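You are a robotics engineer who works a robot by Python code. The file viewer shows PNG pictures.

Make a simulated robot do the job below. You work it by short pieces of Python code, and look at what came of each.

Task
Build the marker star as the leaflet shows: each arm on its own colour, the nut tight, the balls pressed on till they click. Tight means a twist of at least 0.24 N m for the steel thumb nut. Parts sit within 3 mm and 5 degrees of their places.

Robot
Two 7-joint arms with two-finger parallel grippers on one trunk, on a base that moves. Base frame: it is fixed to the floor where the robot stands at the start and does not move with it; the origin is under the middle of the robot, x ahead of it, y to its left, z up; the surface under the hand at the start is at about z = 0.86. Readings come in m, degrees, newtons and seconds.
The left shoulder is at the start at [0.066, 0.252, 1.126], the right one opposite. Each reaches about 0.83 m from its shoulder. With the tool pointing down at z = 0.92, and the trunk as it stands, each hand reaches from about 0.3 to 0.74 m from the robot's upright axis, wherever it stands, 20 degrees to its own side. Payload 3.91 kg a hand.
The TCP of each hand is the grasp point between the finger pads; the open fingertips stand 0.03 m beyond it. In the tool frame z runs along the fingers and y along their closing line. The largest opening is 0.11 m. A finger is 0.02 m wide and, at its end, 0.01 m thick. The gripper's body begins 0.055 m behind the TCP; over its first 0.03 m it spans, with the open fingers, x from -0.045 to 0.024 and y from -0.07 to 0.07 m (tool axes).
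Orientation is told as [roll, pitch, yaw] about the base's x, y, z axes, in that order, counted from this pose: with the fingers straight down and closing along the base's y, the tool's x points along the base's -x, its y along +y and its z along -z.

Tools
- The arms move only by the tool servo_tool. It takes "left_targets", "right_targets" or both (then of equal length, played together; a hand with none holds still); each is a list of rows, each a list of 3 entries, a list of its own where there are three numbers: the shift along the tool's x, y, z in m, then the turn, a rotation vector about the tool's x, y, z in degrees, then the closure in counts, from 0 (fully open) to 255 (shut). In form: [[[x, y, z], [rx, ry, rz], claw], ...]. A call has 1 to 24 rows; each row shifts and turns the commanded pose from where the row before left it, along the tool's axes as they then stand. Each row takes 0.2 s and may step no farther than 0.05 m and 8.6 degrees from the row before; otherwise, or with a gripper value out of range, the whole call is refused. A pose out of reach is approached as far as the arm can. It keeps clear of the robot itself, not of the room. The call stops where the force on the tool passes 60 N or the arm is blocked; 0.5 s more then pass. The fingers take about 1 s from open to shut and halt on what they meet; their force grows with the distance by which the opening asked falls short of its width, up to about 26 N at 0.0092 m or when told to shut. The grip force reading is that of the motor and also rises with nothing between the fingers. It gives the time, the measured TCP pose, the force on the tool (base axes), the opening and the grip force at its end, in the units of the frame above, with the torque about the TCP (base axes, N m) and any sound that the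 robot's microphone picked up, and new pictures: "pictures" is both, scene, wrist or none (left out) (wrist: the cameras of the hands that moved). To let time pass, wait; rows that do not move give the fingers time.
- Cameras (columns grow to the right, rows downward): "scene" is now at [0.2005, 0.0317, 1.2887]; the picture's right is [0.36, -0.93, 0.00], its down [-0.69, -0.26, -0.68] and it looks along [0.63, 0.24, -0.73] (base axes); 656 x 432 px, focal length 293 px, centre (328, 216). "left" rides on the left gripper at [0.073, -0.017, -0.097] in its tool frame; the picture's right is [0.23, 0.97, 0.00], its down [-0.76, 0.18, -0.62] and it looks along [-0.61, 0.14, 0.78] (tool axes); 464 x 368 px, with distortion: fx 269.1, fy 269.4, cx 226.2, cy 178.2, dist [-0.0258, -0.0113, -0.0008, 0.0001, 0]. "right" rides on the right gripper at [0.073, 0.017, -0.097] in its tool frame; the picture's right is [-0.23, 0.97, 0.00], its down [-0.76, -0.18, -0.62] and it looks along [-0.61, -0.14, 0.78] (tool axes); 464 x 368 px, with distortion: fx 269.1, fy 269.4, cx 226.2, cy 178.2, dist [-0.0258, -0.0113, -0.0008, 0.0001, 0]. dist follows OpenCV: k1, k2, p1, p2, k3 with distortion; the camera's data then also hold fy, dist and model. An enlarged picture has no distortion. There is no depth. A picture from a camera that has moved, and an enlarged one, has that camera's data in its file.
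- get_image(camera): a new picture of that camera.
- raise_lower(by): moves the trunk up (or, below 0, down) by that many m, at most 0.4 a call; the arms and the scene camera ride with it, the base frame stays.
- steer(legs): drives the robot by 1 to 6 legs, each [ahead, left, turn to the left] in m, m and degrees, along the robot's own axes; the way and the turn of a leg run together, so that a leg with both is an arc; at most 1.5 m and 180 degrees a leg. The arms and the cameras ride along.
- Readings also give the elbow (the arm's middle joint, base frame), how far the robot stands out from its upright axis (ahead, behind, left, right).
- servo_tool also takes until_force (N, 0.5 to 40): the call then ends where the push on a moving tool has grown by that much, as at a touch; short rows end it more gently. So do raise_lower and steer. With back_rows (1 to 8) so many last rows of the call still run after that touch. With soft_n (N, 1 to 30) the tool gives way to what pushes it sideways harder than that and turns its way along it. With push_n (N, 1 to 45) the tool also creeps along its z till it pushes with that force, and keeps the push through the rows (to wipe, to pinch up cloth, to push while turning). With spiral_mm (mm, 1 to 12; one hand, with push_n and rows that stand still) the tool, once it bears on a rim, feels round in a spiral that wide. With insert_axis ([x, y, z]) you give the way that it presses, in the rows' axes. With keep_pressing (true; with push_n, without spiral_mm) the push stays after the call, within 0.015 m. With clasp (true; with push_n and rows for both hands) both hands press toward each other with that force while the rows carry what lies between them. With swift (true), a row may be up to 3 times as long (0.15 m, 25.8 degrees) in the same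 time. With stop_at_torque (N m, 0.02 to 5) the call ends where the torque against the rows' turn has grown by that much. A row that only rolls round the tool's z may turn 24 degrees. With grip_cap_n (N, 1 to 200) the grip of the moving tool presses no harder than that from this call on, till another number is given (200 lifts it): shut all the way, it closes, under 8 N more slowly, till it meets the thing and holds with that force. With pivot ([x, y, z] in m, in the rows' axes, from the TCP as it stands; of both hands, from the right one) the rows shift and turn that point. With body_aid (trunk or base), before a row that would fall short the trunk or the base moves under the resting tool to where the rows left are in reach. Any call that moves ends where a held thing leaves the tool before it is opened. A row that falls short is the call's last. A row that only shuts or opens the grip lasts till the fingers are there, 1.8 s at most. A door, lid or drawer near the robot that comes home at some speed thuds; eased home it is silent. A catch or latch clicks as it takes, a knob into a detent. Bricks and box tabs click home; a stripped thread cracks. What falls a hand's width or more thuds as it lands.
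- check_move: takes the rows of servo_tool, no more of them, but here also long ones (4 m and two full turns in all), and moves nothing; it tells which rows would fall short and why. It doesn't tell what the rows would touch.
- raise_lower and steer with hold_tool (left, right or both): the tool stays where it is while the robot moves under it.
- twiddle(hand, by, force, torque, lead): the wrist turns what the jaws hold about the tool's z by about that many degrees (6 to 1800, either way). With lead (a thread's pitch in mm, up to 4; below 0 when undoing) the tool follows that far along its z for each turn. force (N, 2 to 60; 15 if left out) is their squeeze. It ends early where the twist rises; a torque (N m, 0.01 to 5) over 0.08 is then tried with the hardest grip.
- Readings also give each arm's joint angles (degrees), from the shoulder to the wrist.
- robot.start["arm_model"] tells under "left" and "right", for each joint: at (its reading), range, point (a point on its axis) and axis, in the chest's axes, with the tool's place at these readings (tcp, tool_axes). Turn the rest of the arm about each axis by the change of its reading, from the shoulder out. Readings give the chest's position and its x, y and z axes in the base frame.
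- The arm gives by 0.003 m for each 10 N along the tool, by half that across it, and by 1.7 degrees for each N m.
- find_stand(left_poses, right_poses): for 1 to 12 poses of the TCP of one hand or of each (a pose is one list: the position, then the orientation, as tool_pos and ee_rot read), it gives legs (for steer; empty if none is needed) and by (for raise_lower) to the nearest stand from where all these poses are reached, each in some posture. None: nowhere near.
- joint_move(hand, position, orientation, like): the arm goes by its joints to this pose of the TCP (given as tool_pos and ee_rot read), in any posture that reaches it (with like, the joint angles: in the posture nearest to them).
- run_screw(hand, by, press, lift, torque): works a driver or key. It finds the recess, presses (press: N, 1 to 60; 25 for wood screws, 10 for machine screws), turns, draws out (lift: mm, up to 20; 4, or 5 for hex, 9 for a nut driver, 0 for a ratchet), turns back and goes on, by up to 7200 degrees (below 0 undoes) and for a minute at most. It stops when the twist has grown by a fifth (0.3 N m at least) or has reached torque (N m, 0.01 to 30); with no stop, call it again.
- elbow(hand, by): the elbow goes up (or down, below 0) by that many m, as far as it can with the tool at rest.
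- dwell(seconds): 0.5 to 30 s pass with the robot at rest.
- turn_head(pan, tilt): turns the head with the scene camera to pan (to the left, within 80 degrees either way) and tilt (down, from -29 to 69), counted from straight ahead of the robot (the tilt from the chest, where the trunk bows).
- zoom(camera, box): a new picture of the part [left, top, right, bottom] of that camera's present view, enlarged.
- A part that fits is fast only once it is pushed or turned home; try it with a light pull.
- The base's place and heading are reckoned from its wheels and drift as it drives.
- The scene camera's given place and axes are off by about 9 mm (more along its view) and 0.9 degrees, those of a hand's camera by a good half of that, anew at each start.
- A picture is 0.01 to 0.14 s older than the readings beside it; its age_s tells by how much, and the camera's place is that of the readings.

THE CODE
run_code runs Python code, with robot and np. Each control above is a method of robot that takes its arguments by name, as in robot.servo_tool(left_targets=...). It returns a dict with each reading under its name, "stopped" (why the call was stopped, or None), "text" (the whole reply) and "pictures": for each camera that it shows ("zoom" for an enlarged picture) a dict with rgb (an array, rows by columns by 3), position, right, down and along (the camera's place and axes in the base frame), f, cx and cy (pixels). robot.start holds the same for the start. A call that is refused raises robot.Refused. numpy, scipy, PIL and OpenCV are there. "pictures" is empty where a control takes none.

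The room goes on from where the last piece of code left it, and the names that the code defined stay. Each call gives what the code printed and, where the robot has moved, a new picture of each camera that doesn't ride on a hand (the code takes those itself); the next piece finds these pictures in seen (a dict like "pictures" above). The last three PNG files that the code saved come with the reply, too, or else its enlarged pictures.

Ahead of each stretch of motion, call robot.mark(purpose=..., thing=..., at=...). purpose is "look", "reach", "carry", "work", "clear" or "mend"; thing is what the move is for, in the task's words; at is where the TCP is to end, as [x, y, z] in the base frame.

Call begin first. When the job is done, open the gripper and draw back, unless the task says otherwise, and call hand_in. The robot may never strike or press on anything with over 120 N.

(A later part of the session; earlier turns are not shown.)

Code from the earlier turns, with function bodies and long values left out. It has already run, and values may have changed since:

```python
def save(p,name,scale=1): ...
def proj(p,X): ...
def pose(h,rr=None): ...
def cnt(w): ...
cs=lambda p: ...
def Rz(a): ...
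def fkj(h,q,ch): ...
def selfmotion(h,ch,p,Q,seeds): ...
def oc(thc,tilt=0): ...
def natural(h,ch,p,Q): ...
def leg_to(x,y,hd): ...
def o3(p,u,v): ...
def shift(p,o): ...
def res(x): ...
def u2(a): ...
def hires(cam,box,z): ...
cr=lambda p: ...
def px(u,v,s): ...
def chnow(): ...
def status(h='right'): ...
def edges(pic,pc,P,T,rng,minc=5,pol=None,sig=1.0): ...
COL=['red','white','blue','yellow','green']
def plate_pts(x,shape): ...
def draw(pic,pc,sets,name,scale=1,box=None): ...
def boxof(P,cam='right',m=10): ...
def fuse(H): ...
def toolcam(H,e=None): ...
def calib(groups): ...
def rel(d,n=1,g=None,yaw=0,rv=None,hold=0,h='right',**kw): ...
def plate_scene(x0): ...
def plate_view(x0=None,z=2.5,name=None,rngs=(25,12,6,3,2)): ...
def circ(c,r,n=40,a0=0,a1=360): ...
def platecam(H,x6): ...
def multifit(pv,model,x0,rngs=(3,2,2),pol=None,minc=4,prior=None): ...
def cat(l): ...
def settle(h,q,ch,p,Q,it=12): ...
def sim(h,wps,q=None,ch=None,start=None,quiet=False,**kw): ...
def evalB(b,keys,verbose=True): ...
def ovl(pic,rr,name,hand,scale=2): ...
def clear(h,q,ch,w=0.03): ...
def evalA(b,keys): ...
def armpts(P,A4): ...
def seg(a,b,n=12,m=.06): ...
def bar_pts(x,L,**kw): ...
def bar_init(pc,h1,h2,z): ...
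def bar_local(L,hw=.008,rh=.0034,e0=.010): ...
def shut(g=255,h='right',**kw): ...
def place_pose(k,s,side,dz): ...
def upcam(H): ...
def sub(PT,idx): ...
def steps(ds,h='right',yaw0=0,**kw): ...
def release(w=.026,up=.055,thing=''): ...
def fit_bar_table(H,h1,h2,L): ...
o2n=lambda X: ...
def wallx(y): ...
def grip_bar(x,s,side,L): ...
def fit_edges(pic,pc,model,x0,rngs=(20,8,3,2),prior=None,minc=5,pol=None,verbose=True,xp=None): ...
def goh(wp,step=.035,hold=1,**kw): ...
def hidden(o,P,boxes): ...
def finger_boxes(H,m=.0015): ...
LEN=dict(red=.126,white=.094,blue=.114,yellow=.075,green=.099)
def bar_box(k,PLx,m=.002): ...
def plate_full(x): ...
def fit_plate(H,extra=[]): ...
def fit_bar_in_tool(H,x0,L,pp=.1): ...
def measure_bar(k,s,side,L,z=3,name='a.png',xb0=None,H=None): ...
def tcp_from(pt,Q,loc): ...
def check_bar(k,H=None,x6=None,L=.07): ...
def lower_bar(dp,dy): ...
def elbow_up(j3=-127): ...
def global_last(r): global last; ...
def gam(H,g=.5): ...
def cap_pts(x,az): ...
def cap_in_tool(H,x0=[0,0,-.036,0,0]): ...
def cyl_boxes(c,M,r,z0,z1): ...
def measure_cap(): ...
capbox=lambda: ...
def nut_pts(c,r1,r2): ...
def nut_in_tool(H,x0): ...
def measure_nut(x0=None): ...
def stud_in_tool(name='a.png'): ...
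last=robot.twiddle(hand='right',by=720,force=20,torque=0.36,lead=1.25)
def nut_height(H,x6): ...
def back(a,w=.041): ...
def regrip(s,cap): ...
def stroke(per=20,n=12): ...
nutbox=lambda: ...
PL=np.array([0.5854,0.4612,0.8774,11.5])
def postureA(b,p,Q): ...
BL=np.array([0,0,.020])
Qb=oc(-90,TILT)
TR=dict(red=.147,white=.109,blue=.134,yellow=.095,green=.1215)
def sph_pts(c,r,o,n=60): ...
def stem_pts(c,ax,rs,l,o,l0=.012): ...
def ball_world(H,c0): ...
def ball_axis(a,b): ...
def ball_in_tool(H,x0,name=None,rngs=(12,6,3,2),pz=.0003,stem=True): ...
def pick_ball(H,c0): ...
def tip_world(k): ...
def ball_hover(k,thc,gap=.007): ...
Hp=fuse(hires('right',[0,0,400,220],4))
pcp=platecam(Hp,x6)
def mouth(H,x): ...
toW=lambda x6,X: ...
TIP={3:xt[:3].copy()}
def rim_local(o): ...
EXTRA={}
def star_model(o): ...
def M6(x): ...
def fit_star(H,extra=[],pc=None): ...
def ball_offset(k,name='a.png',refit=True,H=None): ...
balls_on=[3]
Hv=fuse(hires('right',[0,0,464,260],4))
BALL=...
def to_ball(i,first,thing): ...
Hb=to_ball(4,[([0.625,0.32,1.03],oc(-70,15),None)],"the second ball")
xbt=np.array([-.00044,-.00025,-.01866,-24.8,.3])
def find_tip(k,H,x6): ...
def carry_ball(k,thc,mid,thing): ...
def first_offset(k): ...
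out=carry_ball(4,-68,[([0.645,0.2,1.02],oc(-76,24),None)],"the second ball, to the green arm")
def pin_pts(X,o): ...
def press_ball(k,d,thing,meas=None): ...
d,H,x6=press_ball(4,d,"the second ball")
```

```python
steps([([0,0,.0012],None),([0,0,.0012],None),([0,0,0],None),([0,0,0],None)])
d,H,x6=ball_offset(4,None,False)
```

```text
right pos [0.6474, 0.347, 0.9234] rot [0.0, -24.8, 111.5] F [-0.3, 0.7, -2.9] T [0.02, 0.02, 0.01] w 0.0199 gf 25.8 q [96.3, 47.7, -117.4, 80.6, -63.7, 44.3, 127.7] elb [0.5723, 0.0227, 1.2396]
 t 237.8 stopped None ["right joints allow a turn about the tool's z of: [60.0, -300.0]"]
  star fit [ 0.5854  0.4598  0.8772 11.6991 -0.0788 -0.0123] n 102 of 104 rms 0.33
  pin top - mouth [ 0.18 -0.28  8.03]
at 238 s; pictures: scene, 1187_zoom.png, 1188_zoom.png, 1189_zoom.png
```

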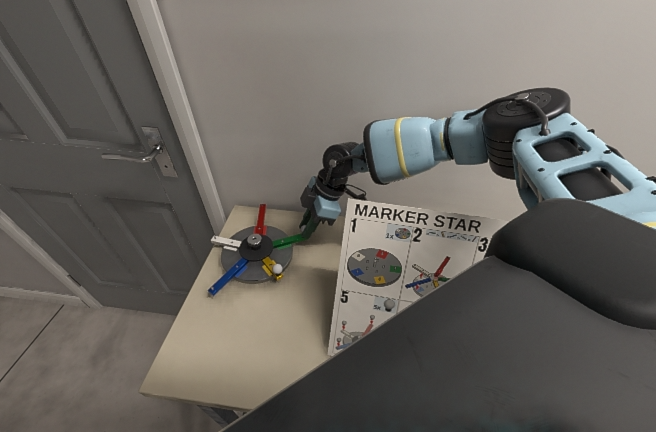

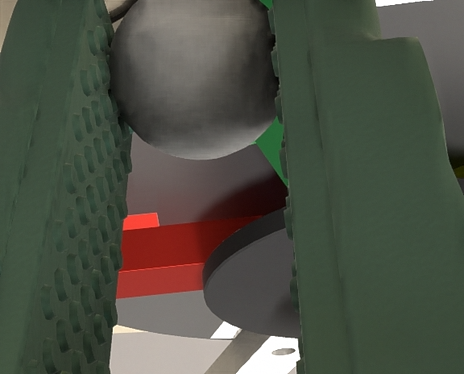

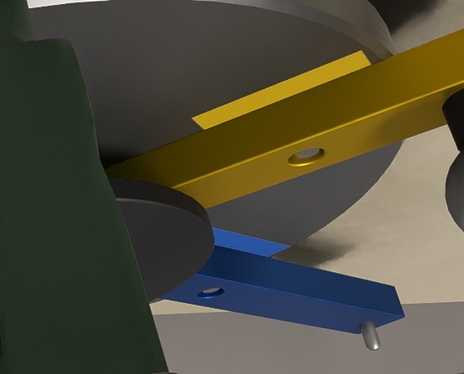

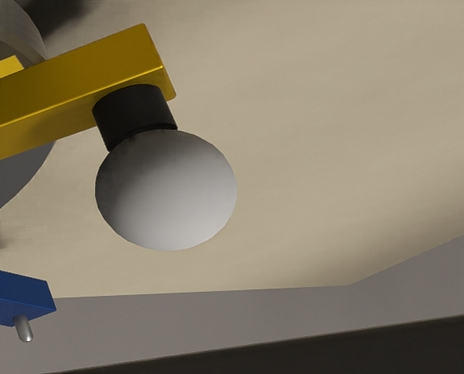

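```python
import inspect
p,Q=pose('right');print(p,last['right_joint angles'],balls_on,xbt,BALL)
i=3;g=tcp_from(BALL[i],Qb,BL);hov=g-Qb[:,2]*.032
wp=[(p+[0,0,.05],None,cnt(.036)),([0.645,0.2,1.03],oc(-76,24),None),([0.645,-0.13,1.06],oc(-90,22),None),(hov+[0,-.005,.05],Qb,None),(hov,Qb,None),(g,None,None)]
sim('right',wp,step=.042)
```

```text
[0.6474 0.347  0.9234] [96.3, 47.7, -117.4, 80.6, -63.7, 44.3, 127.7] [3] [ -0.0004  -0.0003  -0.0187 -24.8      0.3   ] {4: array([ 0.6131, -0.2117,  0.89  ]), 3: array([ 0.569 , -0.2126,  0.89  ]), 2: array([ 0.525 , -0.2135,  0.89  ]), 1: array([ 0.481 , -0.2144,  0.89  ])}
 sim rows 20 min clear [0.043 0.044 0.037] at [10 15  0] end q [ 126.  134. -121.   87.  -84.   81.   87.] sw 96 err 0.0
at 238 s; pictures: none, as the robot has not moved
```

```python
release(w=.036,thing="the second ball",up=.05)
balls_on=[3,4]
Hb=to_ball(3,[([0.645,0.2,1.03],oc(-76,24),None)],"the third ball")
save(gam(Hb,.8),'a.png')
```

```text
right pos [0.6483, 0.3457, 0.973] rot [0.1, -24.8, 112.1] F [-0.9, -0.4, -0.6] T [-0.01, -0.03, -0.02] w 0.0361 gf 0.1 q [102.1, 50.1, -116.7, 84.4, -64.1, 49.2, 130.4] elb [0.5698, 0.0088, 1.2642]
 t 239.3 stopped None ["right joints allow a turn about the tool's z of: [50.0, -300.0]"]
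 sim rows 19 min clear [0.044 0.045 0.038] at [ 9 14  0] end q [ 126.  134. -121.   87.  -84.   81.   87.] sw 97 err 0.0
right pos [0.5673, -0.2345, 0.9383] rot [0.0, -25.2, 90.1] F [-0.6, -0.7, 0.4] T [0.04, 0.0, -0.02] w 0.0361 gf 0.1 q [124.5, 134.9, -114.7, 87.8, -83.0, 85.3, 86.5] elb [0.2624, -0.2818, 1.1499]
 t 243.4 stopped None ["right joints allow a turn about the tool's z of: [80.0, -260.0]"]
 clear(arm-leaf,tool-leaf,wall) [0.094 0.078 0.156] swivel 99 chest [0.0561 0.2131 1.2604]
at 243 s; pictures: scene, a.png
```

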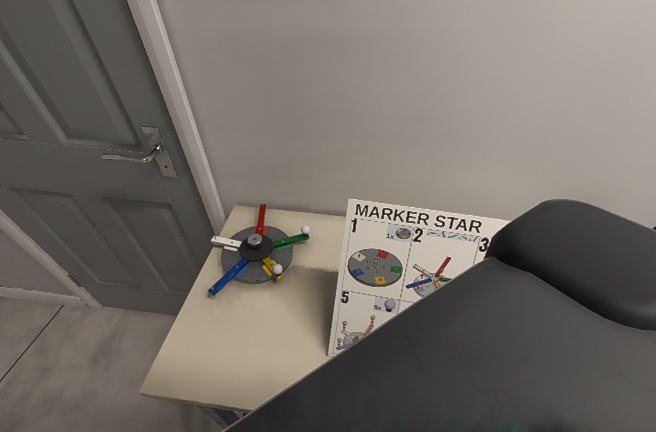

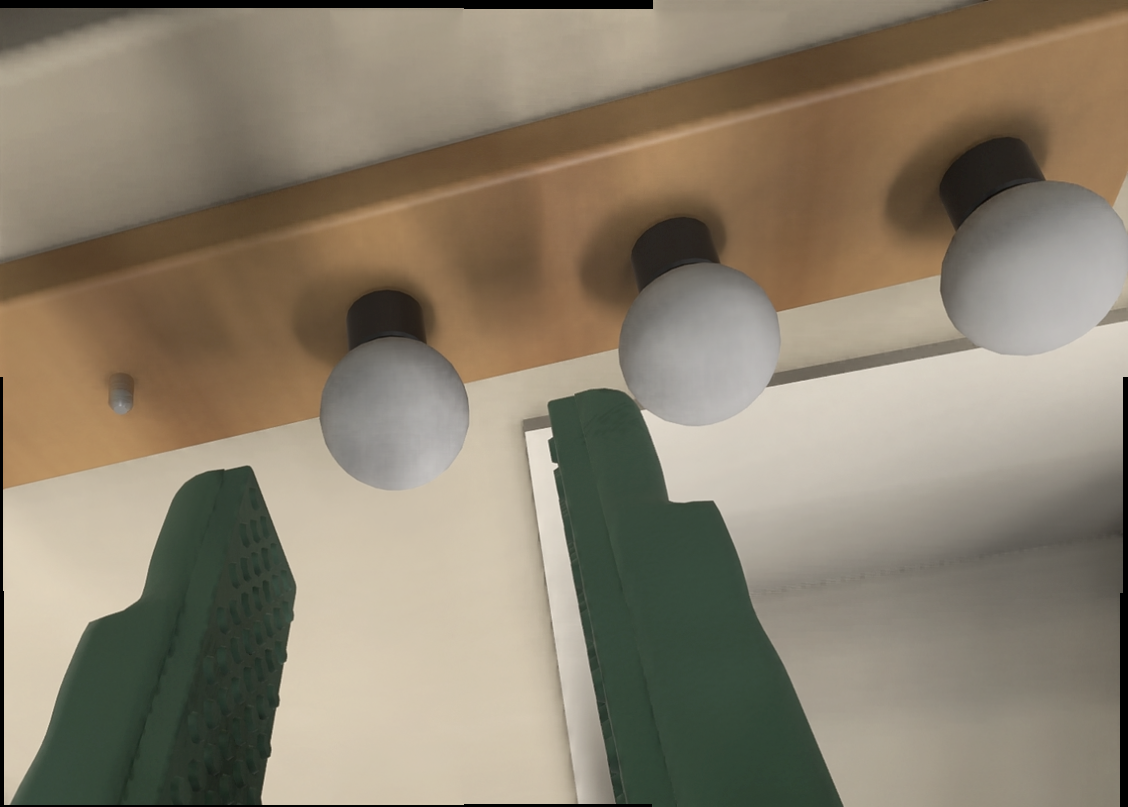

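```python
x2=pick_ball(Hb,BALL[3]);print(x2)
```

```text
fit n 56 of 60 rms 0.22 [ 0.57   -0.214   0.8898]
 sim rows 4 min clear [0.082 0.08  0.152] at [3 0 3] end q [ 127.  134. -120.   87.  -84.   82.   86.] sw 97 err 0.0001
right pos [0.5699, -0.2218, 0.9083] rot [-0.1, -24.6, 90.0] F [-0.5, 0.0, 0.3] T [-0.01, -0.01, 0.0] w 0.0321 gf 0.0 q [126.3, 134.3, -120.4, 87.4, -84.3, 80.8, 86.6] elb [0.2708, -0.2774, 1.1439]
 t 244.6 stopped None ["right joints allow a turn about the tool's z of: [80.0, -250.0]"]
 clear(arm-leaf,tool-leaf,wall) [0.081 0.08  0.153] swivel 97 chest [0.0562 0.213  1.2604]
  ball in tool mm [ -0.03  -0.29 -20.17] axis [-24.5  -0.4] n 122 of 122
right pos [0.5698, -0.2216, 0.9083] rot [-0.2, -24.8, 89.7] F [0.3, 1.3, 0.7] T [0.01, 0.02, -0.03] w 0.02 gf 26.1 q [126.2, 134.4, -120.4, 87.5, -84.3, 80.6, 87.0] elb [0.2668, -0.2802, 1.1419]
 t 245.1 stopped None ["right joints allow a turn about the tool's z of: [80.0, -250.0]"]
  ball in tool mm [  0.19  -0.23 -19.74] axis [-24.4  -0.3] n 84 of 86
right pos [0.5693, -0.2213, 0.9434] rot [-0.2, -24.7, 89.8] F [-0.4, -0.1, -0.2] T [0.01, 0.01, 0.01] w 0.0203 gf 26.8 q [123.4, 134.5, -114.8, 90.8, -83.2, 84.1, 89.8] elb [0.2609, -0.2818, 1.1522]
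 t 246.1 stopped None ["right joints allow a turn about the tool's z of: [80.0, -260.0]"]
  ball in tool mm [  0.25  -0.23 -19.64] axis [-24.2  -0.1] n 83 of 88
[  0.0002  -0.0002  -0.0196 -24.193   -0.1444]
at 246 s; pictures: scene, a.png, b.png
```

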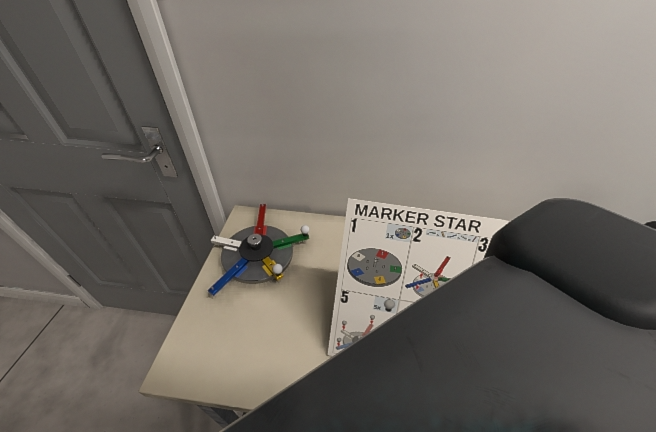

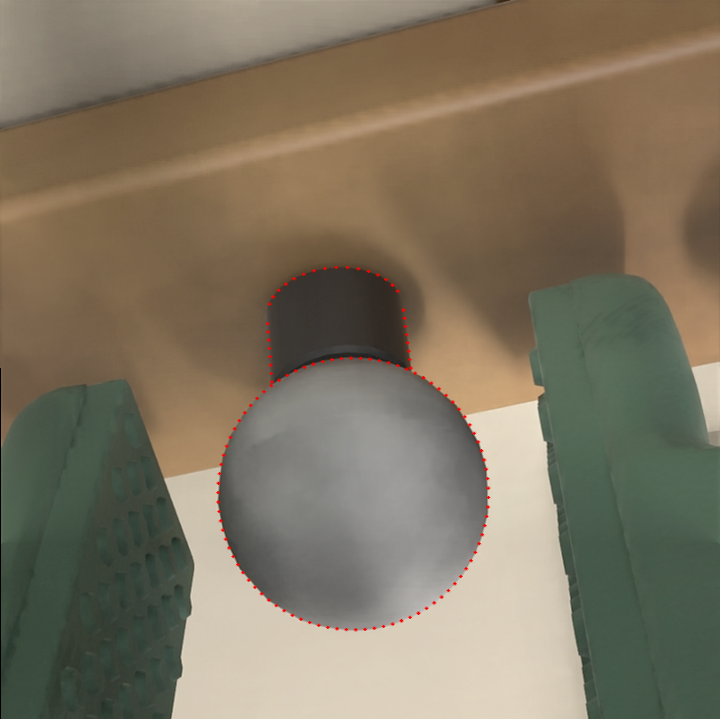

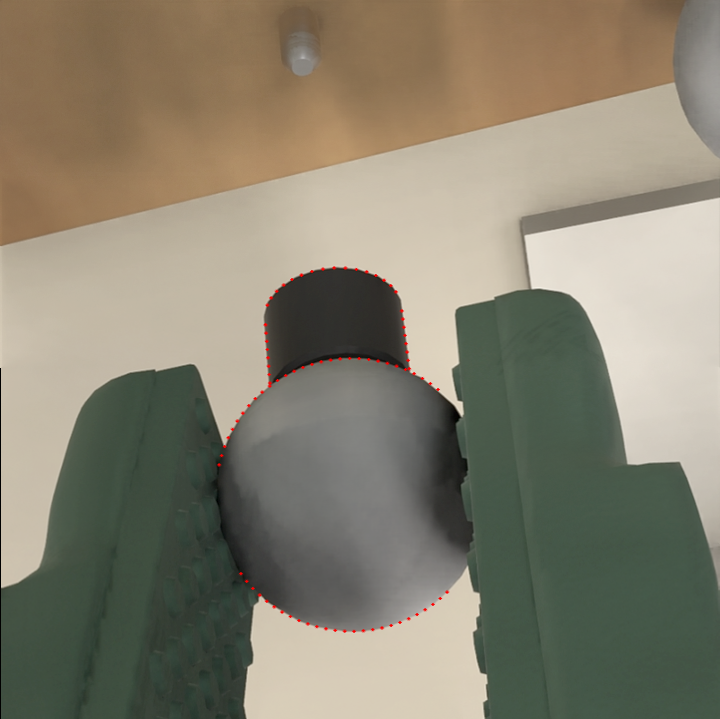

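```python
xbt=np.array([.00015,-.00024,-.0198,-24.4,-.2])
print(TR,[tip_world(k) for k in range(5)])
p,Q=pose('right')
for thc in (-70,-55,-40,-20,0):
    pp,Qp=ball_hover(2,thc,.0065)
    wp=[(p+[0.01,-0.005,.07],None,None),([0.65,-0.11,1.06],oc(-90,22),None),([0.635,0.31,1.03],oc(-70,15),None),(pp+[0,0,.055],Qp,None),(pp,Qp,None)]
    print(thc,pp);sim('right',wp+[(pp-[0,0,.016],None,None)],step=.042)
```

```text
{'red': 0.147, 'white': 0.109, 'blue': 0.134, 'yellow': 0.095, 'green': 0.1215} [array([0.7294, 0.4905, 0.8874]), array([0.5977, 0.5695, 0.8874]), array([0.4635, 0.5168, 0.8874]), array([0.5212, 0.3912, 0.8874]), array([0.6452, 0.3555, 0.8874])]
-70 [0.4664 0.5093 0.9382]
 sim rows 25 min clear [0.05  0.04  0.063] at [ 7  2 13] end q [ 113.    8. -146.   88.  -48.   17.  156.] sw 37 err 0.0002
-55 [0.4683 0.5103 0.9382]
 sim rows 25 min clear [0.036 0.04  0.063] at [24  2 13] end q [ 101.   18. -125.   82.  -64.   36.  144.] sw 61 err 0.0001
-40 [0.4698 0.5118 0.9382]
 sim rows 25 min clear [0.021 0.04  0.063] at [24  2 13] end q [  92.   20. -111.   75.  -68.   50.  126.] sw 74 err 0.0
-20 [0.4711 0.5142 0.9382]
 sim rows 25 min clear [0.017 0.04  0.063] at [24  2 13] end q [  90.   16. -108.   65.  -62.   62.  100.] sw 76 err 0.0
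0 [0.4715 0.517  0.9382]
 sim rows 27 min clear [0.015 0.04  0.064] at [26  2 12] end q [  89.    9. -106.   53.  -61.   74.   78.] sw 78 err 0.0
at 246 s; pictures: none, as the robot has not moved
```

```python
def carry_only(k,thc,mid,thing,minc=.016):
    pp,Qp=ball_hover(k,thc,.0065)
    p,Q=pose('right')
    wp=[(p+[0.01,-0.005,.07],None,None)]+([([0.60,-0.24,1.04],None,None)] if p[0]<.55 else [])+[([0.65,-0.11,1.06],oc(-90,22),None)]+mid+[(pp+[0,0,.055],Qp,None),(pp,Qp,None)]
    q,c,er=sim('right',wp+[(pp-[0,0,.016],None,None)],step=.042)
    if not(c.min()>minc and er<.001): return None
    robot.mark(purpose="carry",thing=thing,at=(pp-[0,0,.014]).round(4).tolist())
    goh(wp,step=.042,hold=2)
    return fuse(hires('right',[0,0,464,250],4))
H=carry_only(2,-60,[([0.635,0.31,1.03],oc(-70,15),None)],"the third ball, onto the blue arm")
save(gam(H,.8),'a.png')
S=robot.get_image(camera='scene')['pictures']['scene'];c=proj(cs(S),tip_world(2));print(c,S['position'])
Hs=hires('scene',[c[0]-50,c[1]-45,c[0]+50,c[1]+25],6);save(gam(Hs,.7),'b.png')
print(LEN)
```

```text
sim rows 25 min clear [0.04  0.04  0.063] at [24  2 13] end q [ 103.   17. -128.   84.  -65.   32.  152.] sw 57 err 0.0001
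right pos [0.4683, 0.5095, 0.9374] rot [-0.3, -24.7, 120.0] F [0.2, -0.8, 0.1] T [0.02, -0.02, -0.01] w 0.0203 gf 26.1 q [96.6, 23.0, -114.3, 86.1, -79.8, 41.8, 158.3] elb [0.5435, 0.1619, 1.2372]
 t 251.9 stopped None ["right joints allow a turn about the tool's z of: [40.0, -330.0]"]
 clear(arm-leaf,tool-leaf,wall) [0.023 0.119 0.155] swivel 72 chest [0.0577 0.2125 1.2607]
[213.008  289.2836] [0.1666 0.2446 1.4343]
{'red': 0.1265, 'white': 0.0885, 'blue': 0.1135, 'yellow': 0.0742, 'green': 0.101}
at 252 s; pictures: scene, a.png, b.png
```

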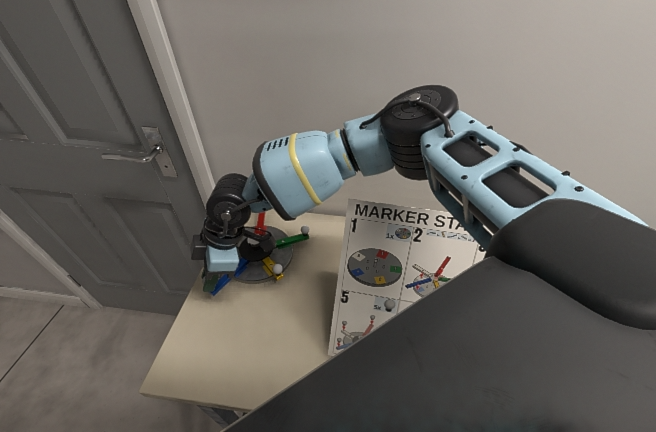

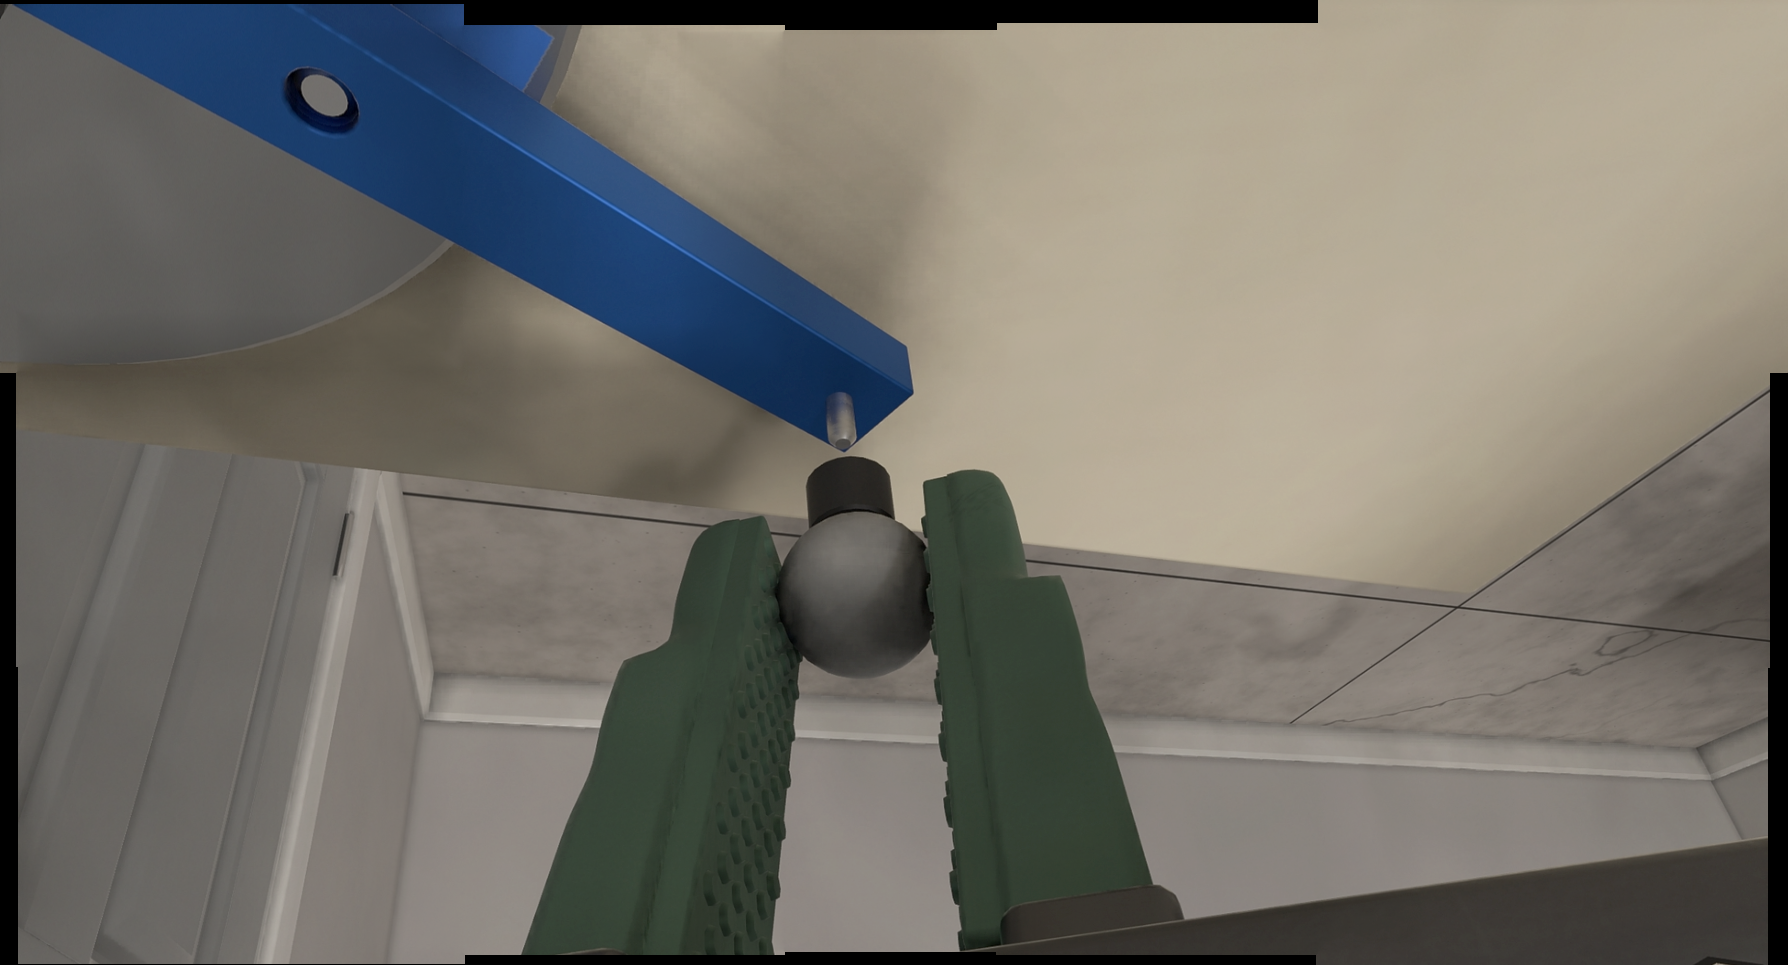

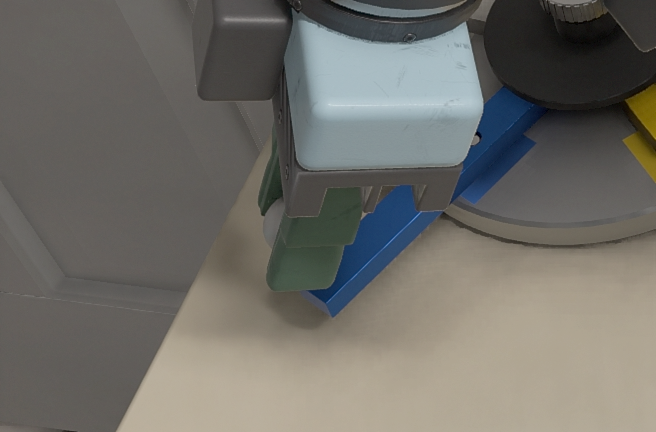

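```python
d,H,x6=first_offset(2)
# independent check: ray through the pin top at the known height
pc=cr(H);T=toW(x6,TIP[2]);r=T-pc['position'];m,ax,c=mouth(H,xbt)
T2=pc['position']+r*((PL[2]+.01795-pc['position'][2])/r[2]);print('by height',((T2-m)*1000).round(2),'nominal',((tip_world(2)+[0,0,.008]-m)*1000).round(2),'ray',r/np.linalg.norm(r))
```

```text
star fit [ 0.5862  0.4596  0.877  11.5239 -0.013  -0.0564] n 37 of 39 rms 0.38
  tip blue [133.77  -0.02  17.95] score 38
  pin top - mouth [ 0.86 -1.76 -5.8 ] axis [ 0.1 -0.3]
  ball in tool mm [  0.13  -0.21 -19.9 ] axis [-24.4  -0.1] n 84 of 88
by height [ 1.08 -2.33 -5.25] nominal [-0.07 -0.04 -5.2 ] ray [-0.2586  0.6966 -0.6693]
at 252 s; pictures: b.png, a.png
```

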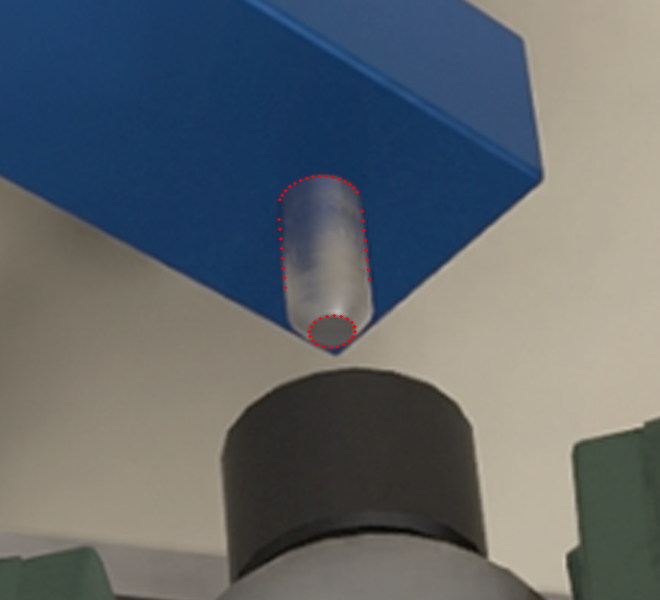

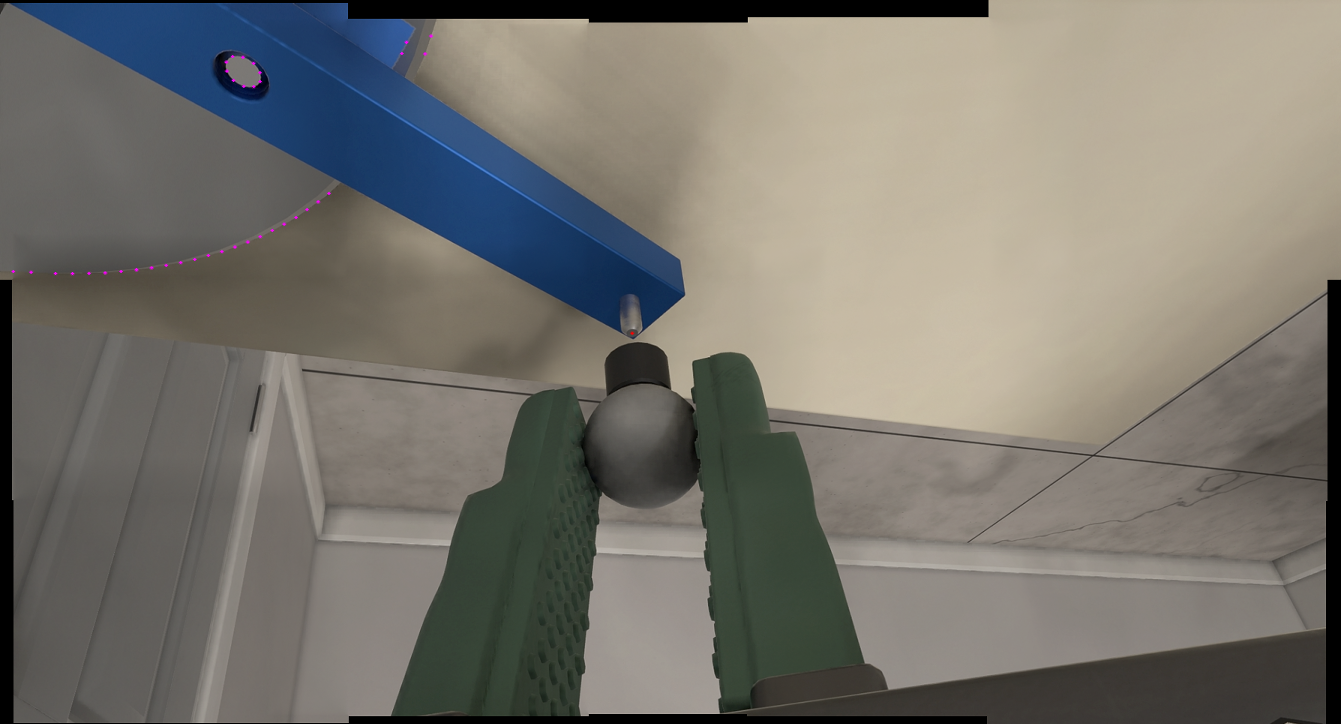

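```python
def bar_edges(k,H,x6,r0=.05,name='a.png'):
    pc=platecam(H,x6);G=gam(H,.7);M=Rz(72*k);o=M.T@pc['position'];Le=.028+LEN[COL[k]]
    def zs(s): return 0. if s*o[1]>.012 else .010
    def mod(x):
        L=[seg([r0,.008+x[0],zs(1)],[Le-.001,.008+x[1],zs(1)],24,.02),seg([r0,-.008+x[2],zs(-1)],[Le-.001,-.008+x[3],zs(-1)],24,.02),seg([Le+x[4],-.007+x[3],.010 if o[0]<Le else 0],[Le+x[5],.007+x[1],.010 if o[0]<Le else 0],12,.02)]
        P,T=cat(L);return P@M.T,T@M.T
    m,ax,c=mouth(H,xbt);Pw=mod(np.zeros(6))[0]@M6(x6).T+x6[:3];uv=proj(cr(H),Pw)
    idx=np.where(~hidden(cr(H)['position'],Pw,finger_boxes(H,.001)+[(m,np.eye(3),[-.007,-.007,-.001],[.007,.007,.012]),(toW(x6,TIP[k]),np.eye(3),[-.0025,-.0025,-.008],[.0025,.0025,.0005])])&(uv[:,1]>35))[0]
    x,e=fit_edges(G,pc,lambda x:sub(mod(x),idx),np.zeros(6),rngs=(12,5,2),prior=np.full(6,.002),minc=2)
    P,T=sub(mod(x),idx);EXTRA.clear();EXTRA[k]=(P[e[2]],T[e[2]]);print('  bar edges mm',(x*1000).round(2))
    draw(G,pc,[(P[e[2]],(255,0,255))],name,.75)
bar_edges(2,H,x6)
def posture_table(dz=-.018):
    q=np.array(last['right_joint angles']);ch=chnow();P,t,Rt,J=fkj('right',q,ch)
    qs=np.array(selfmotion('right',ch,t+[0,0,dz],Rt,[q]));qs=qs[np.argsort(qs[:,2])]
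    for x in qs:
        if -140<x[2]<-100: print(x.round(),clear('right',x,ch,.02).round(3))
posture_table()
```

```text
fit n 49 of 49 rms 0.07 [-0.0005 -0.0002  0.0002  0.0004 -0.0001 -0.0001]
  bar edges mm [-0.53 -0.21  0.17  0.39 -0.09 -0.13]
[ 109.   12. -139.   84.  -49.   24.  143.] [0.059 0.122 0.18 ]
[ 107.   14. -136.   84.  -56.   26.  147.] [0.052 0.122 0.174]
[ 105.   16. -131.   84.  -63.   29.  151.] [0.044 0.122 0.169]
[ 102.   18. -126.   84.  -69.   33.  154.] [0.035 0.122 0.163]
[  98.   20. -121.   84.  -75.   36.  156.] [0.024 0.122 0.159]
[  95.   22. -115.   84.  -80.   40.  158.] [0.013 0.122 0.157]
[  91.   24. -109.   84.  -85.   45.  158.] [0.003 0.122 0.156]
[  87.   25. -102.   84.  -90.   49.  159.] [-0.007  0.122  0.157]
at 252 s; pictures: a.png
```

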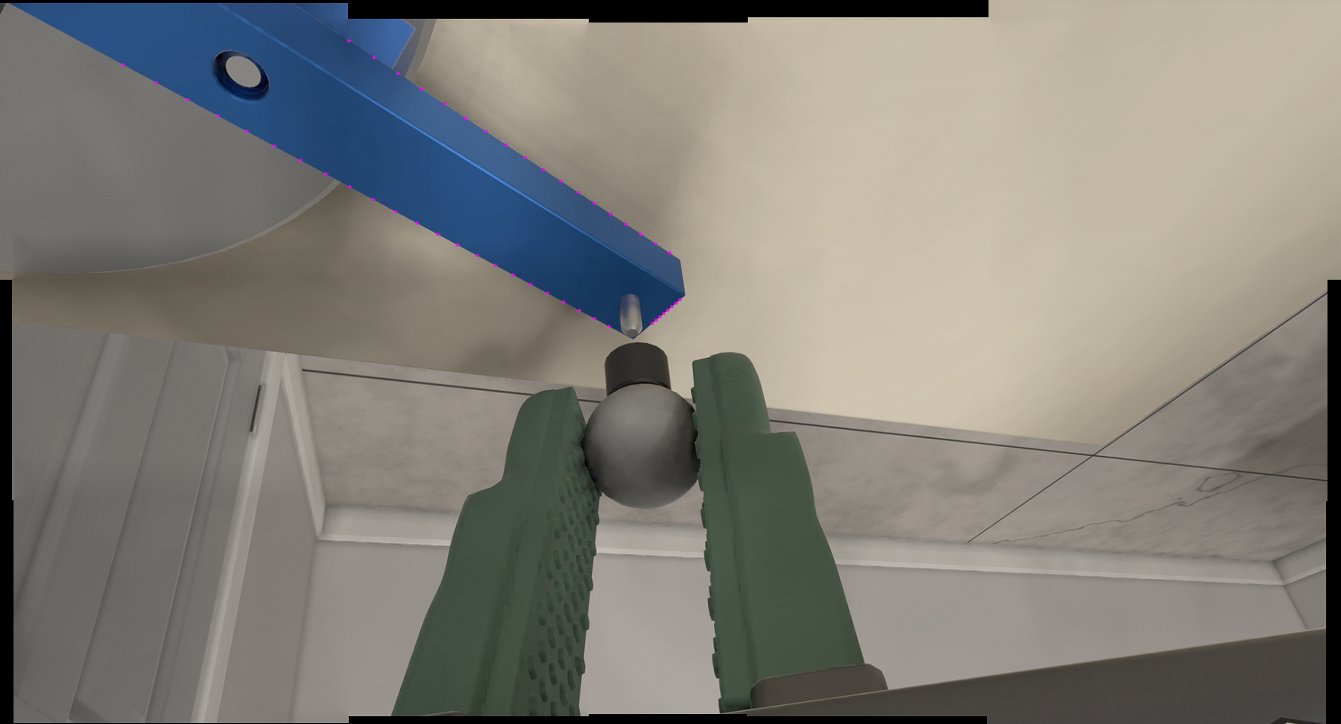

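```python
elbow_up(-131)
d,H,x6=ball_offset(2,None,False)
def line_up(k,d,meas=None):
    meas=meas or ball_offset
    dz=d[2]+.0025
    steps([([d[0]*.9,d[1]*.9,dz*.55],None),([0,0,dz*.45],None),([0,0,0],None)]);status()
    return meas(k,'a.png',False)
d,H,x6=line_up(2,d)
```

```text
elbow by 0.051
right pos [0.4684, 0.5094, 0.9372] rot [-0.3, -24.7, 120.0] F [1.0, -0.4, -0.3] T [-0.02, -0.01, -0.01] w 0.0203 gf 26.1 q [106.8, 16.7, -131.1, 85.9, -61.5, 30.1, 151.2] elb [0.5319, 0.1916, 1.2896]
 t 252.9 stopped None []
 clear(arm-leaf,tool-leaf,wall) [0.054 0.12  0.169] swivel 54 chest [0.0574 0.2123 1.261 ]
  star fit [ 0.5863  0.4598  0.8768 11.6159 -0.0378  0.0969] n 78 of 82 rms 0.31
  pin top - mouth [ 0.82 -1.69 -5.56]
right pos [0.4692, 0.5076, 0.9367] rot [-0.3, -24.7, 120.0] F [0.0, -0.4, -0.3] T [-0.05, 0.02, -0.01] w 0.0203 gf 25.9 q [106.5, 17.1, -131.2, 86.0, -61.8, 30.0, 150.9] elb [0.5304, 0.1901, 1.288]
 t 253.6 stopped None ["right joints allow a turn about the tool's z of: [40.0, -330.0]"]
 clear(arm-leaf,tool-leaf,wall) [0.051 0.118 0.167] swivel 54 chest [0.0576 0.2122 1.261 ]
  star fit [ 0.5865  0.4602  0.8778 11.5123  0.0498 -0.075 ] n 77 of 82 rms 0.28
  pin top - mouth [-0.91  0.59 -3.61]
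at 254 s; pictures: scene, a.png
```

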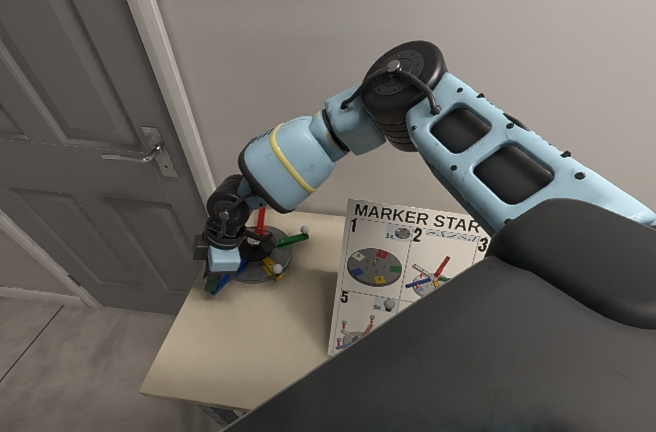

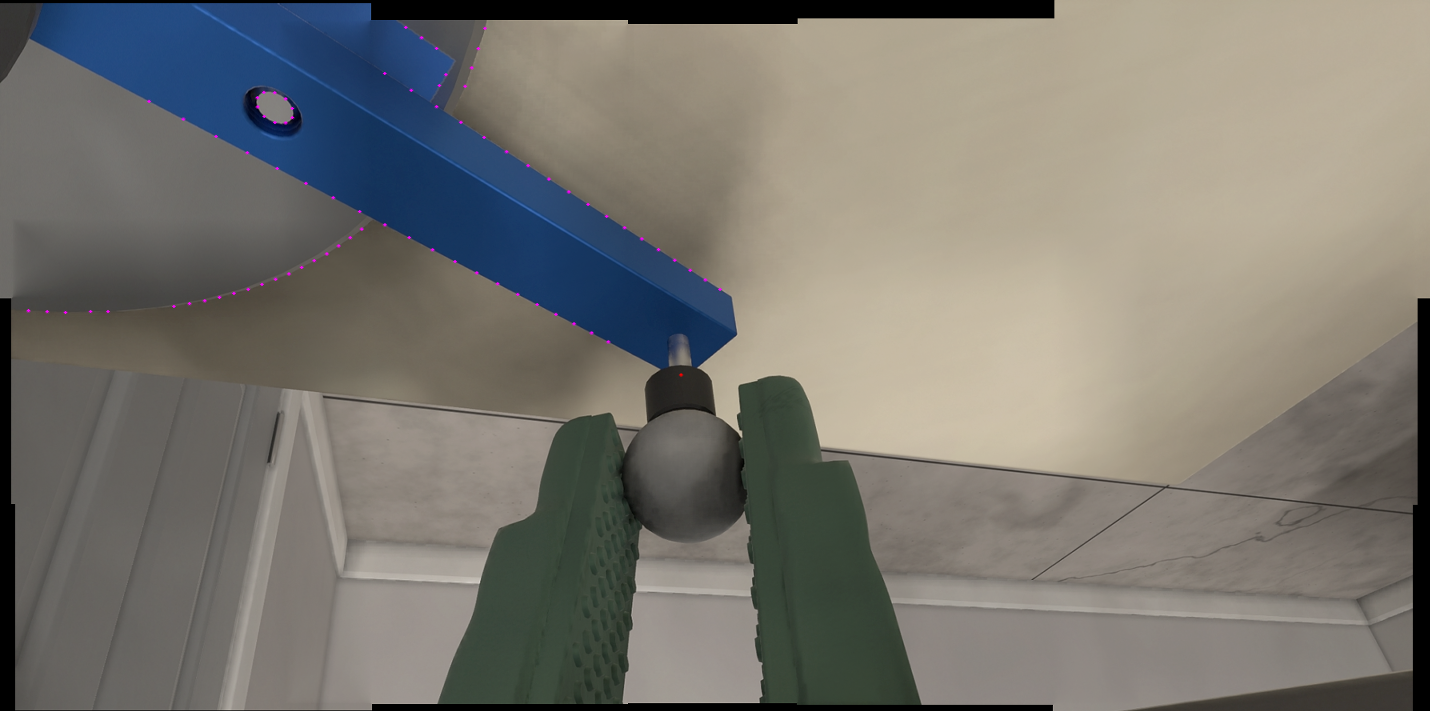

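```python
def press_only(k,d,thing,meas=None,extra=.0042):
    meas=meas or ball_offset
    robot.mark(purpose="work",thing=thing+", pressed on till it clicks",at=(pose('right')[0]+[0,0,d[2]-.008]).round(4).tolist())
    tot=-d[2]+.008+extra-.0008
    steps([([d[0]*.85,d[1]*.85,-.0008],None)]+[([0,0,-tot/7],None)]*7,until_force=10);status()
    print('snap' in last['text'])
    return meas(k)
d,H,x6=press_only(2,np.array([-.0008,.0002,-.0032]),"the third ball")
```

```text
right pos [0.468, 0.5086, 0.9233] rot [-0.3, -24.9, 119.8] F [-1.9, 0.3, 5.8] T [-0.01, 0.12, -0.01] w 0.0203 gf 26.1 q [104.9, 16.6, -131.4, 84.8, -62.0, 29.1, 150.5] elb [0.5321, 0.1901, 1.2818]
 t 255.4 stopped None ["right joints allow a turn about the tool's z of: [40.0, -330.0]", 'heard: snap']
 clear(arm-leaf,tool-leaf,wall) [0.044 0.12  0.17 ] swivel 54 chest [0.0552 0.2117 1.2607]
True
  star fit [ 0.5857  0.4599  0.8766 11.4756  0.079   0.0019] n 81 of 84 rms 0.27
  pin top - mouth [ 0.19 -0.22  7.81]
  ball in tool mm [  0.08  -0.21 -19.97] axis [-24.6  -0.2] n 85 of 88
  refit: pin top - mouth [ 0.2  -0.28  7.93] axis deg [ 0.1 -0.2]
at 255 s; pictures: scene, a.png
```

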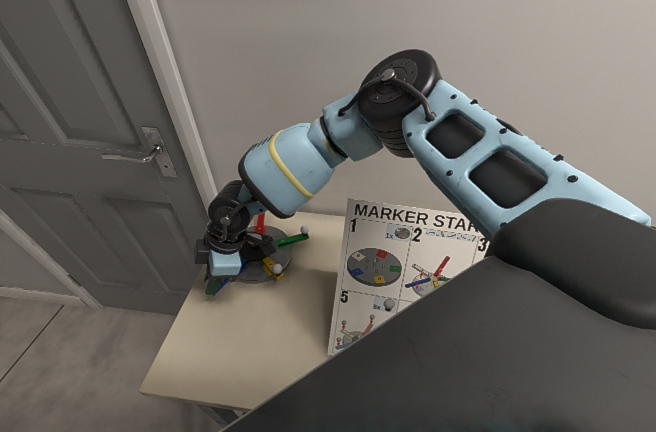

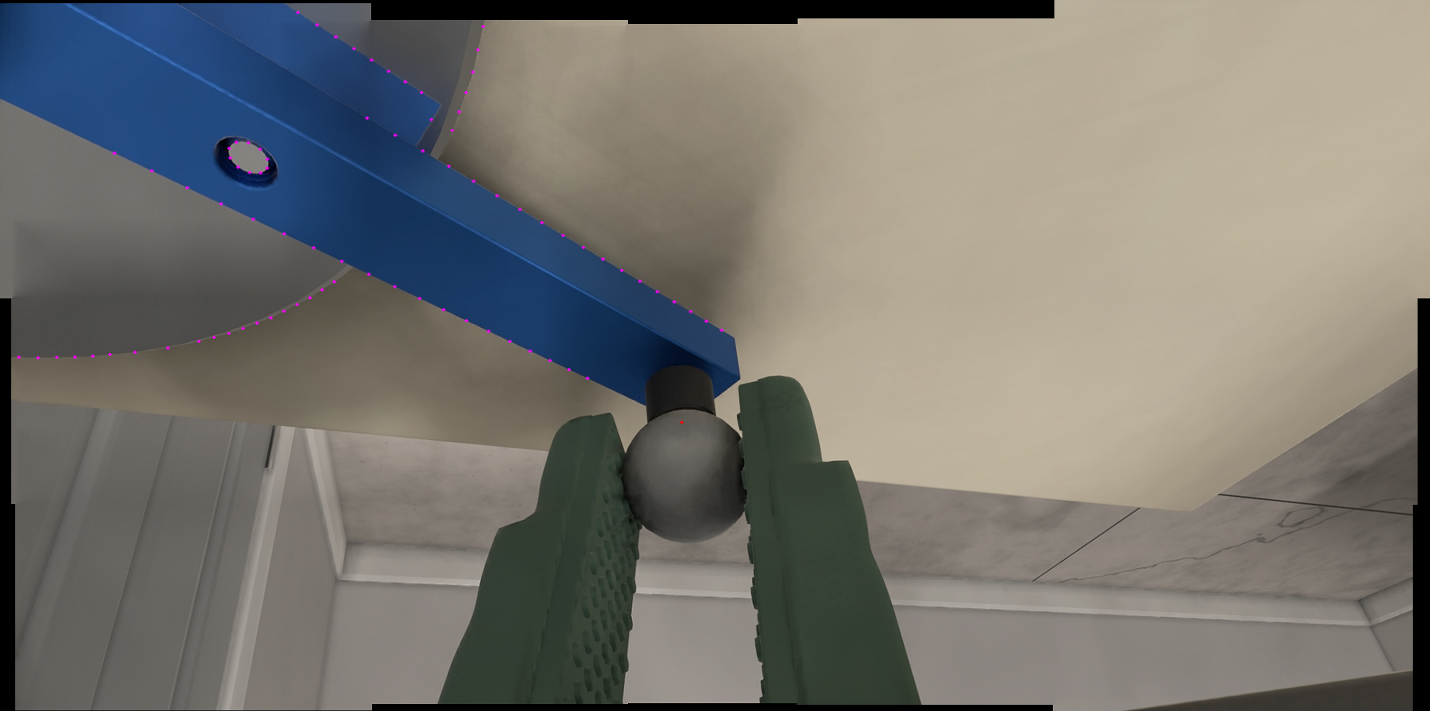

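```python
def pull(k,thing,meas=None):
    meas=meas or ball_offset
    ks=3900 if last['stopped'] else 2100
    robot.mark(purpose="work",thing=thing+", tried with a light pull",at=(pose('right')[0]+[0,0,.001]).round(4).tolist())
    steps([([0,0,(last['right_force'][2]+2.7)/ks],None),([0,0,0],None),([0,0,0],None)])
    return meas(k,None,False)
d,H,x6=pull(2,"the third ball")
```

```text
right pos [0.4679, 0.5087, 0.9234] rot [-0.3, -24.5, 120.0] F [-0.7, 1.3, -3.0] T [0.04, 0.08, 0.01] w 0.0203 gf 25.7 q [105.2, 16.5, -131.5, 85.0, -62.1, 29.2, 150.8] elb [0.5303, 0.1912, 1.2833]
 t 256.1 stopped None ["right joints allow a turn about the tool's z of: [40.0, -330.0]"]
  star fit [ 0.5858  0.4603  0.8769 11.5844 -0.005  -0.0738] n 79 of 83 rms 0.29
  pin top - mouth [ 0.21 -0.2   7.79]
at 256 s; pictures: scene, 1323_zoom.png, 1324_zoom.png, 1325_zoom.png
```

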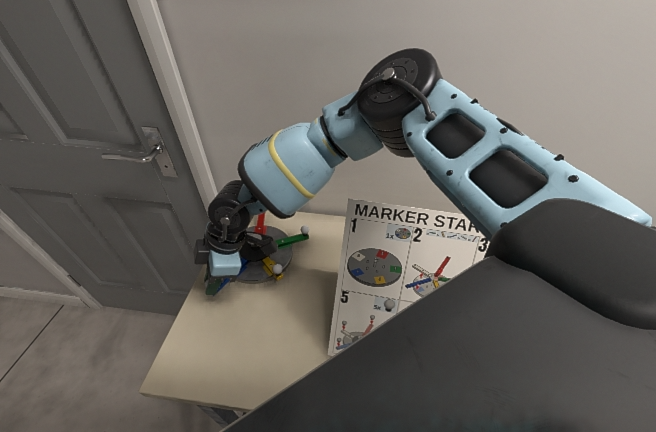

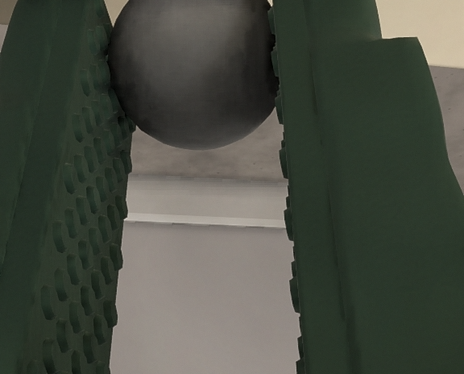

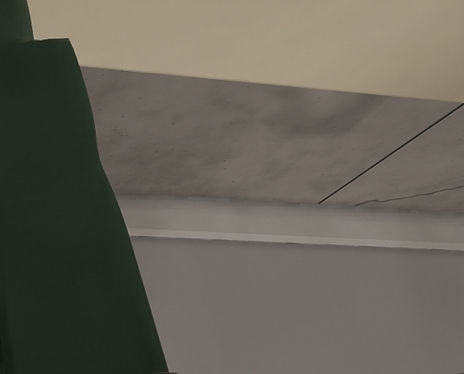

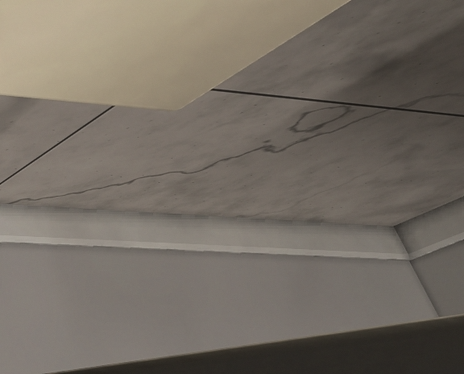

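```python
release(w=.036,thing="the third ball",up=.05)
balls_on=[2,3,4];EXTRA.clear()
Hb=to_ball(2,[([0.625,0.32,1.03],oc(-70,18),None)],"the fourth ball")
save(gam(Hb,.8),'a.png')
```

```text
right pos [0.4686, 0.5078, 0.9745] rot [-0.3, -24.5, 120.0] F [1.2, 0.2, 0.2] T [0.0, 0.03, 0.0] w 0.0359 gf 0.1 q [111.0, 18.5, -130.0, 88.8, -60.1, 32.9, 151.8] elb [0.5316, 0.1787, 1.3132]
 t 257.7 stopped None ["right joints allow a turn about the tool's z of: [40.0, -330.0]"]
 sim rows 25 min clear [0.038 0.043 0.071] at [14  7  8] end q [ 108.  135. -121.   95.  -73.   68.   84.] sw 78 err 0.0002
right pos [0.5262, -0.2336, 0.9384] rot [0.4, -24.9, 90.0] F [-0.6, 0.5, 0.1] T [-0.02, -0.02, -0.02] w 0.0359 gf 0.0 q [116.7, 139.6, -113.7, 94.7, -80.3, 81.6, 86.3] elb [0.2253, -0.2871, 1.1706]
 t 263.7 stopped None ["right joints allow a turn about the tool's z of: [90.0, -250.0]"]
 clear(arm-leaf,tool-leaf,wall) [0.107 0.057 0.195] swivel 93 chest [0.0564 0.2122 1.2609]
at 264 s; pictures: scene, a.png
```

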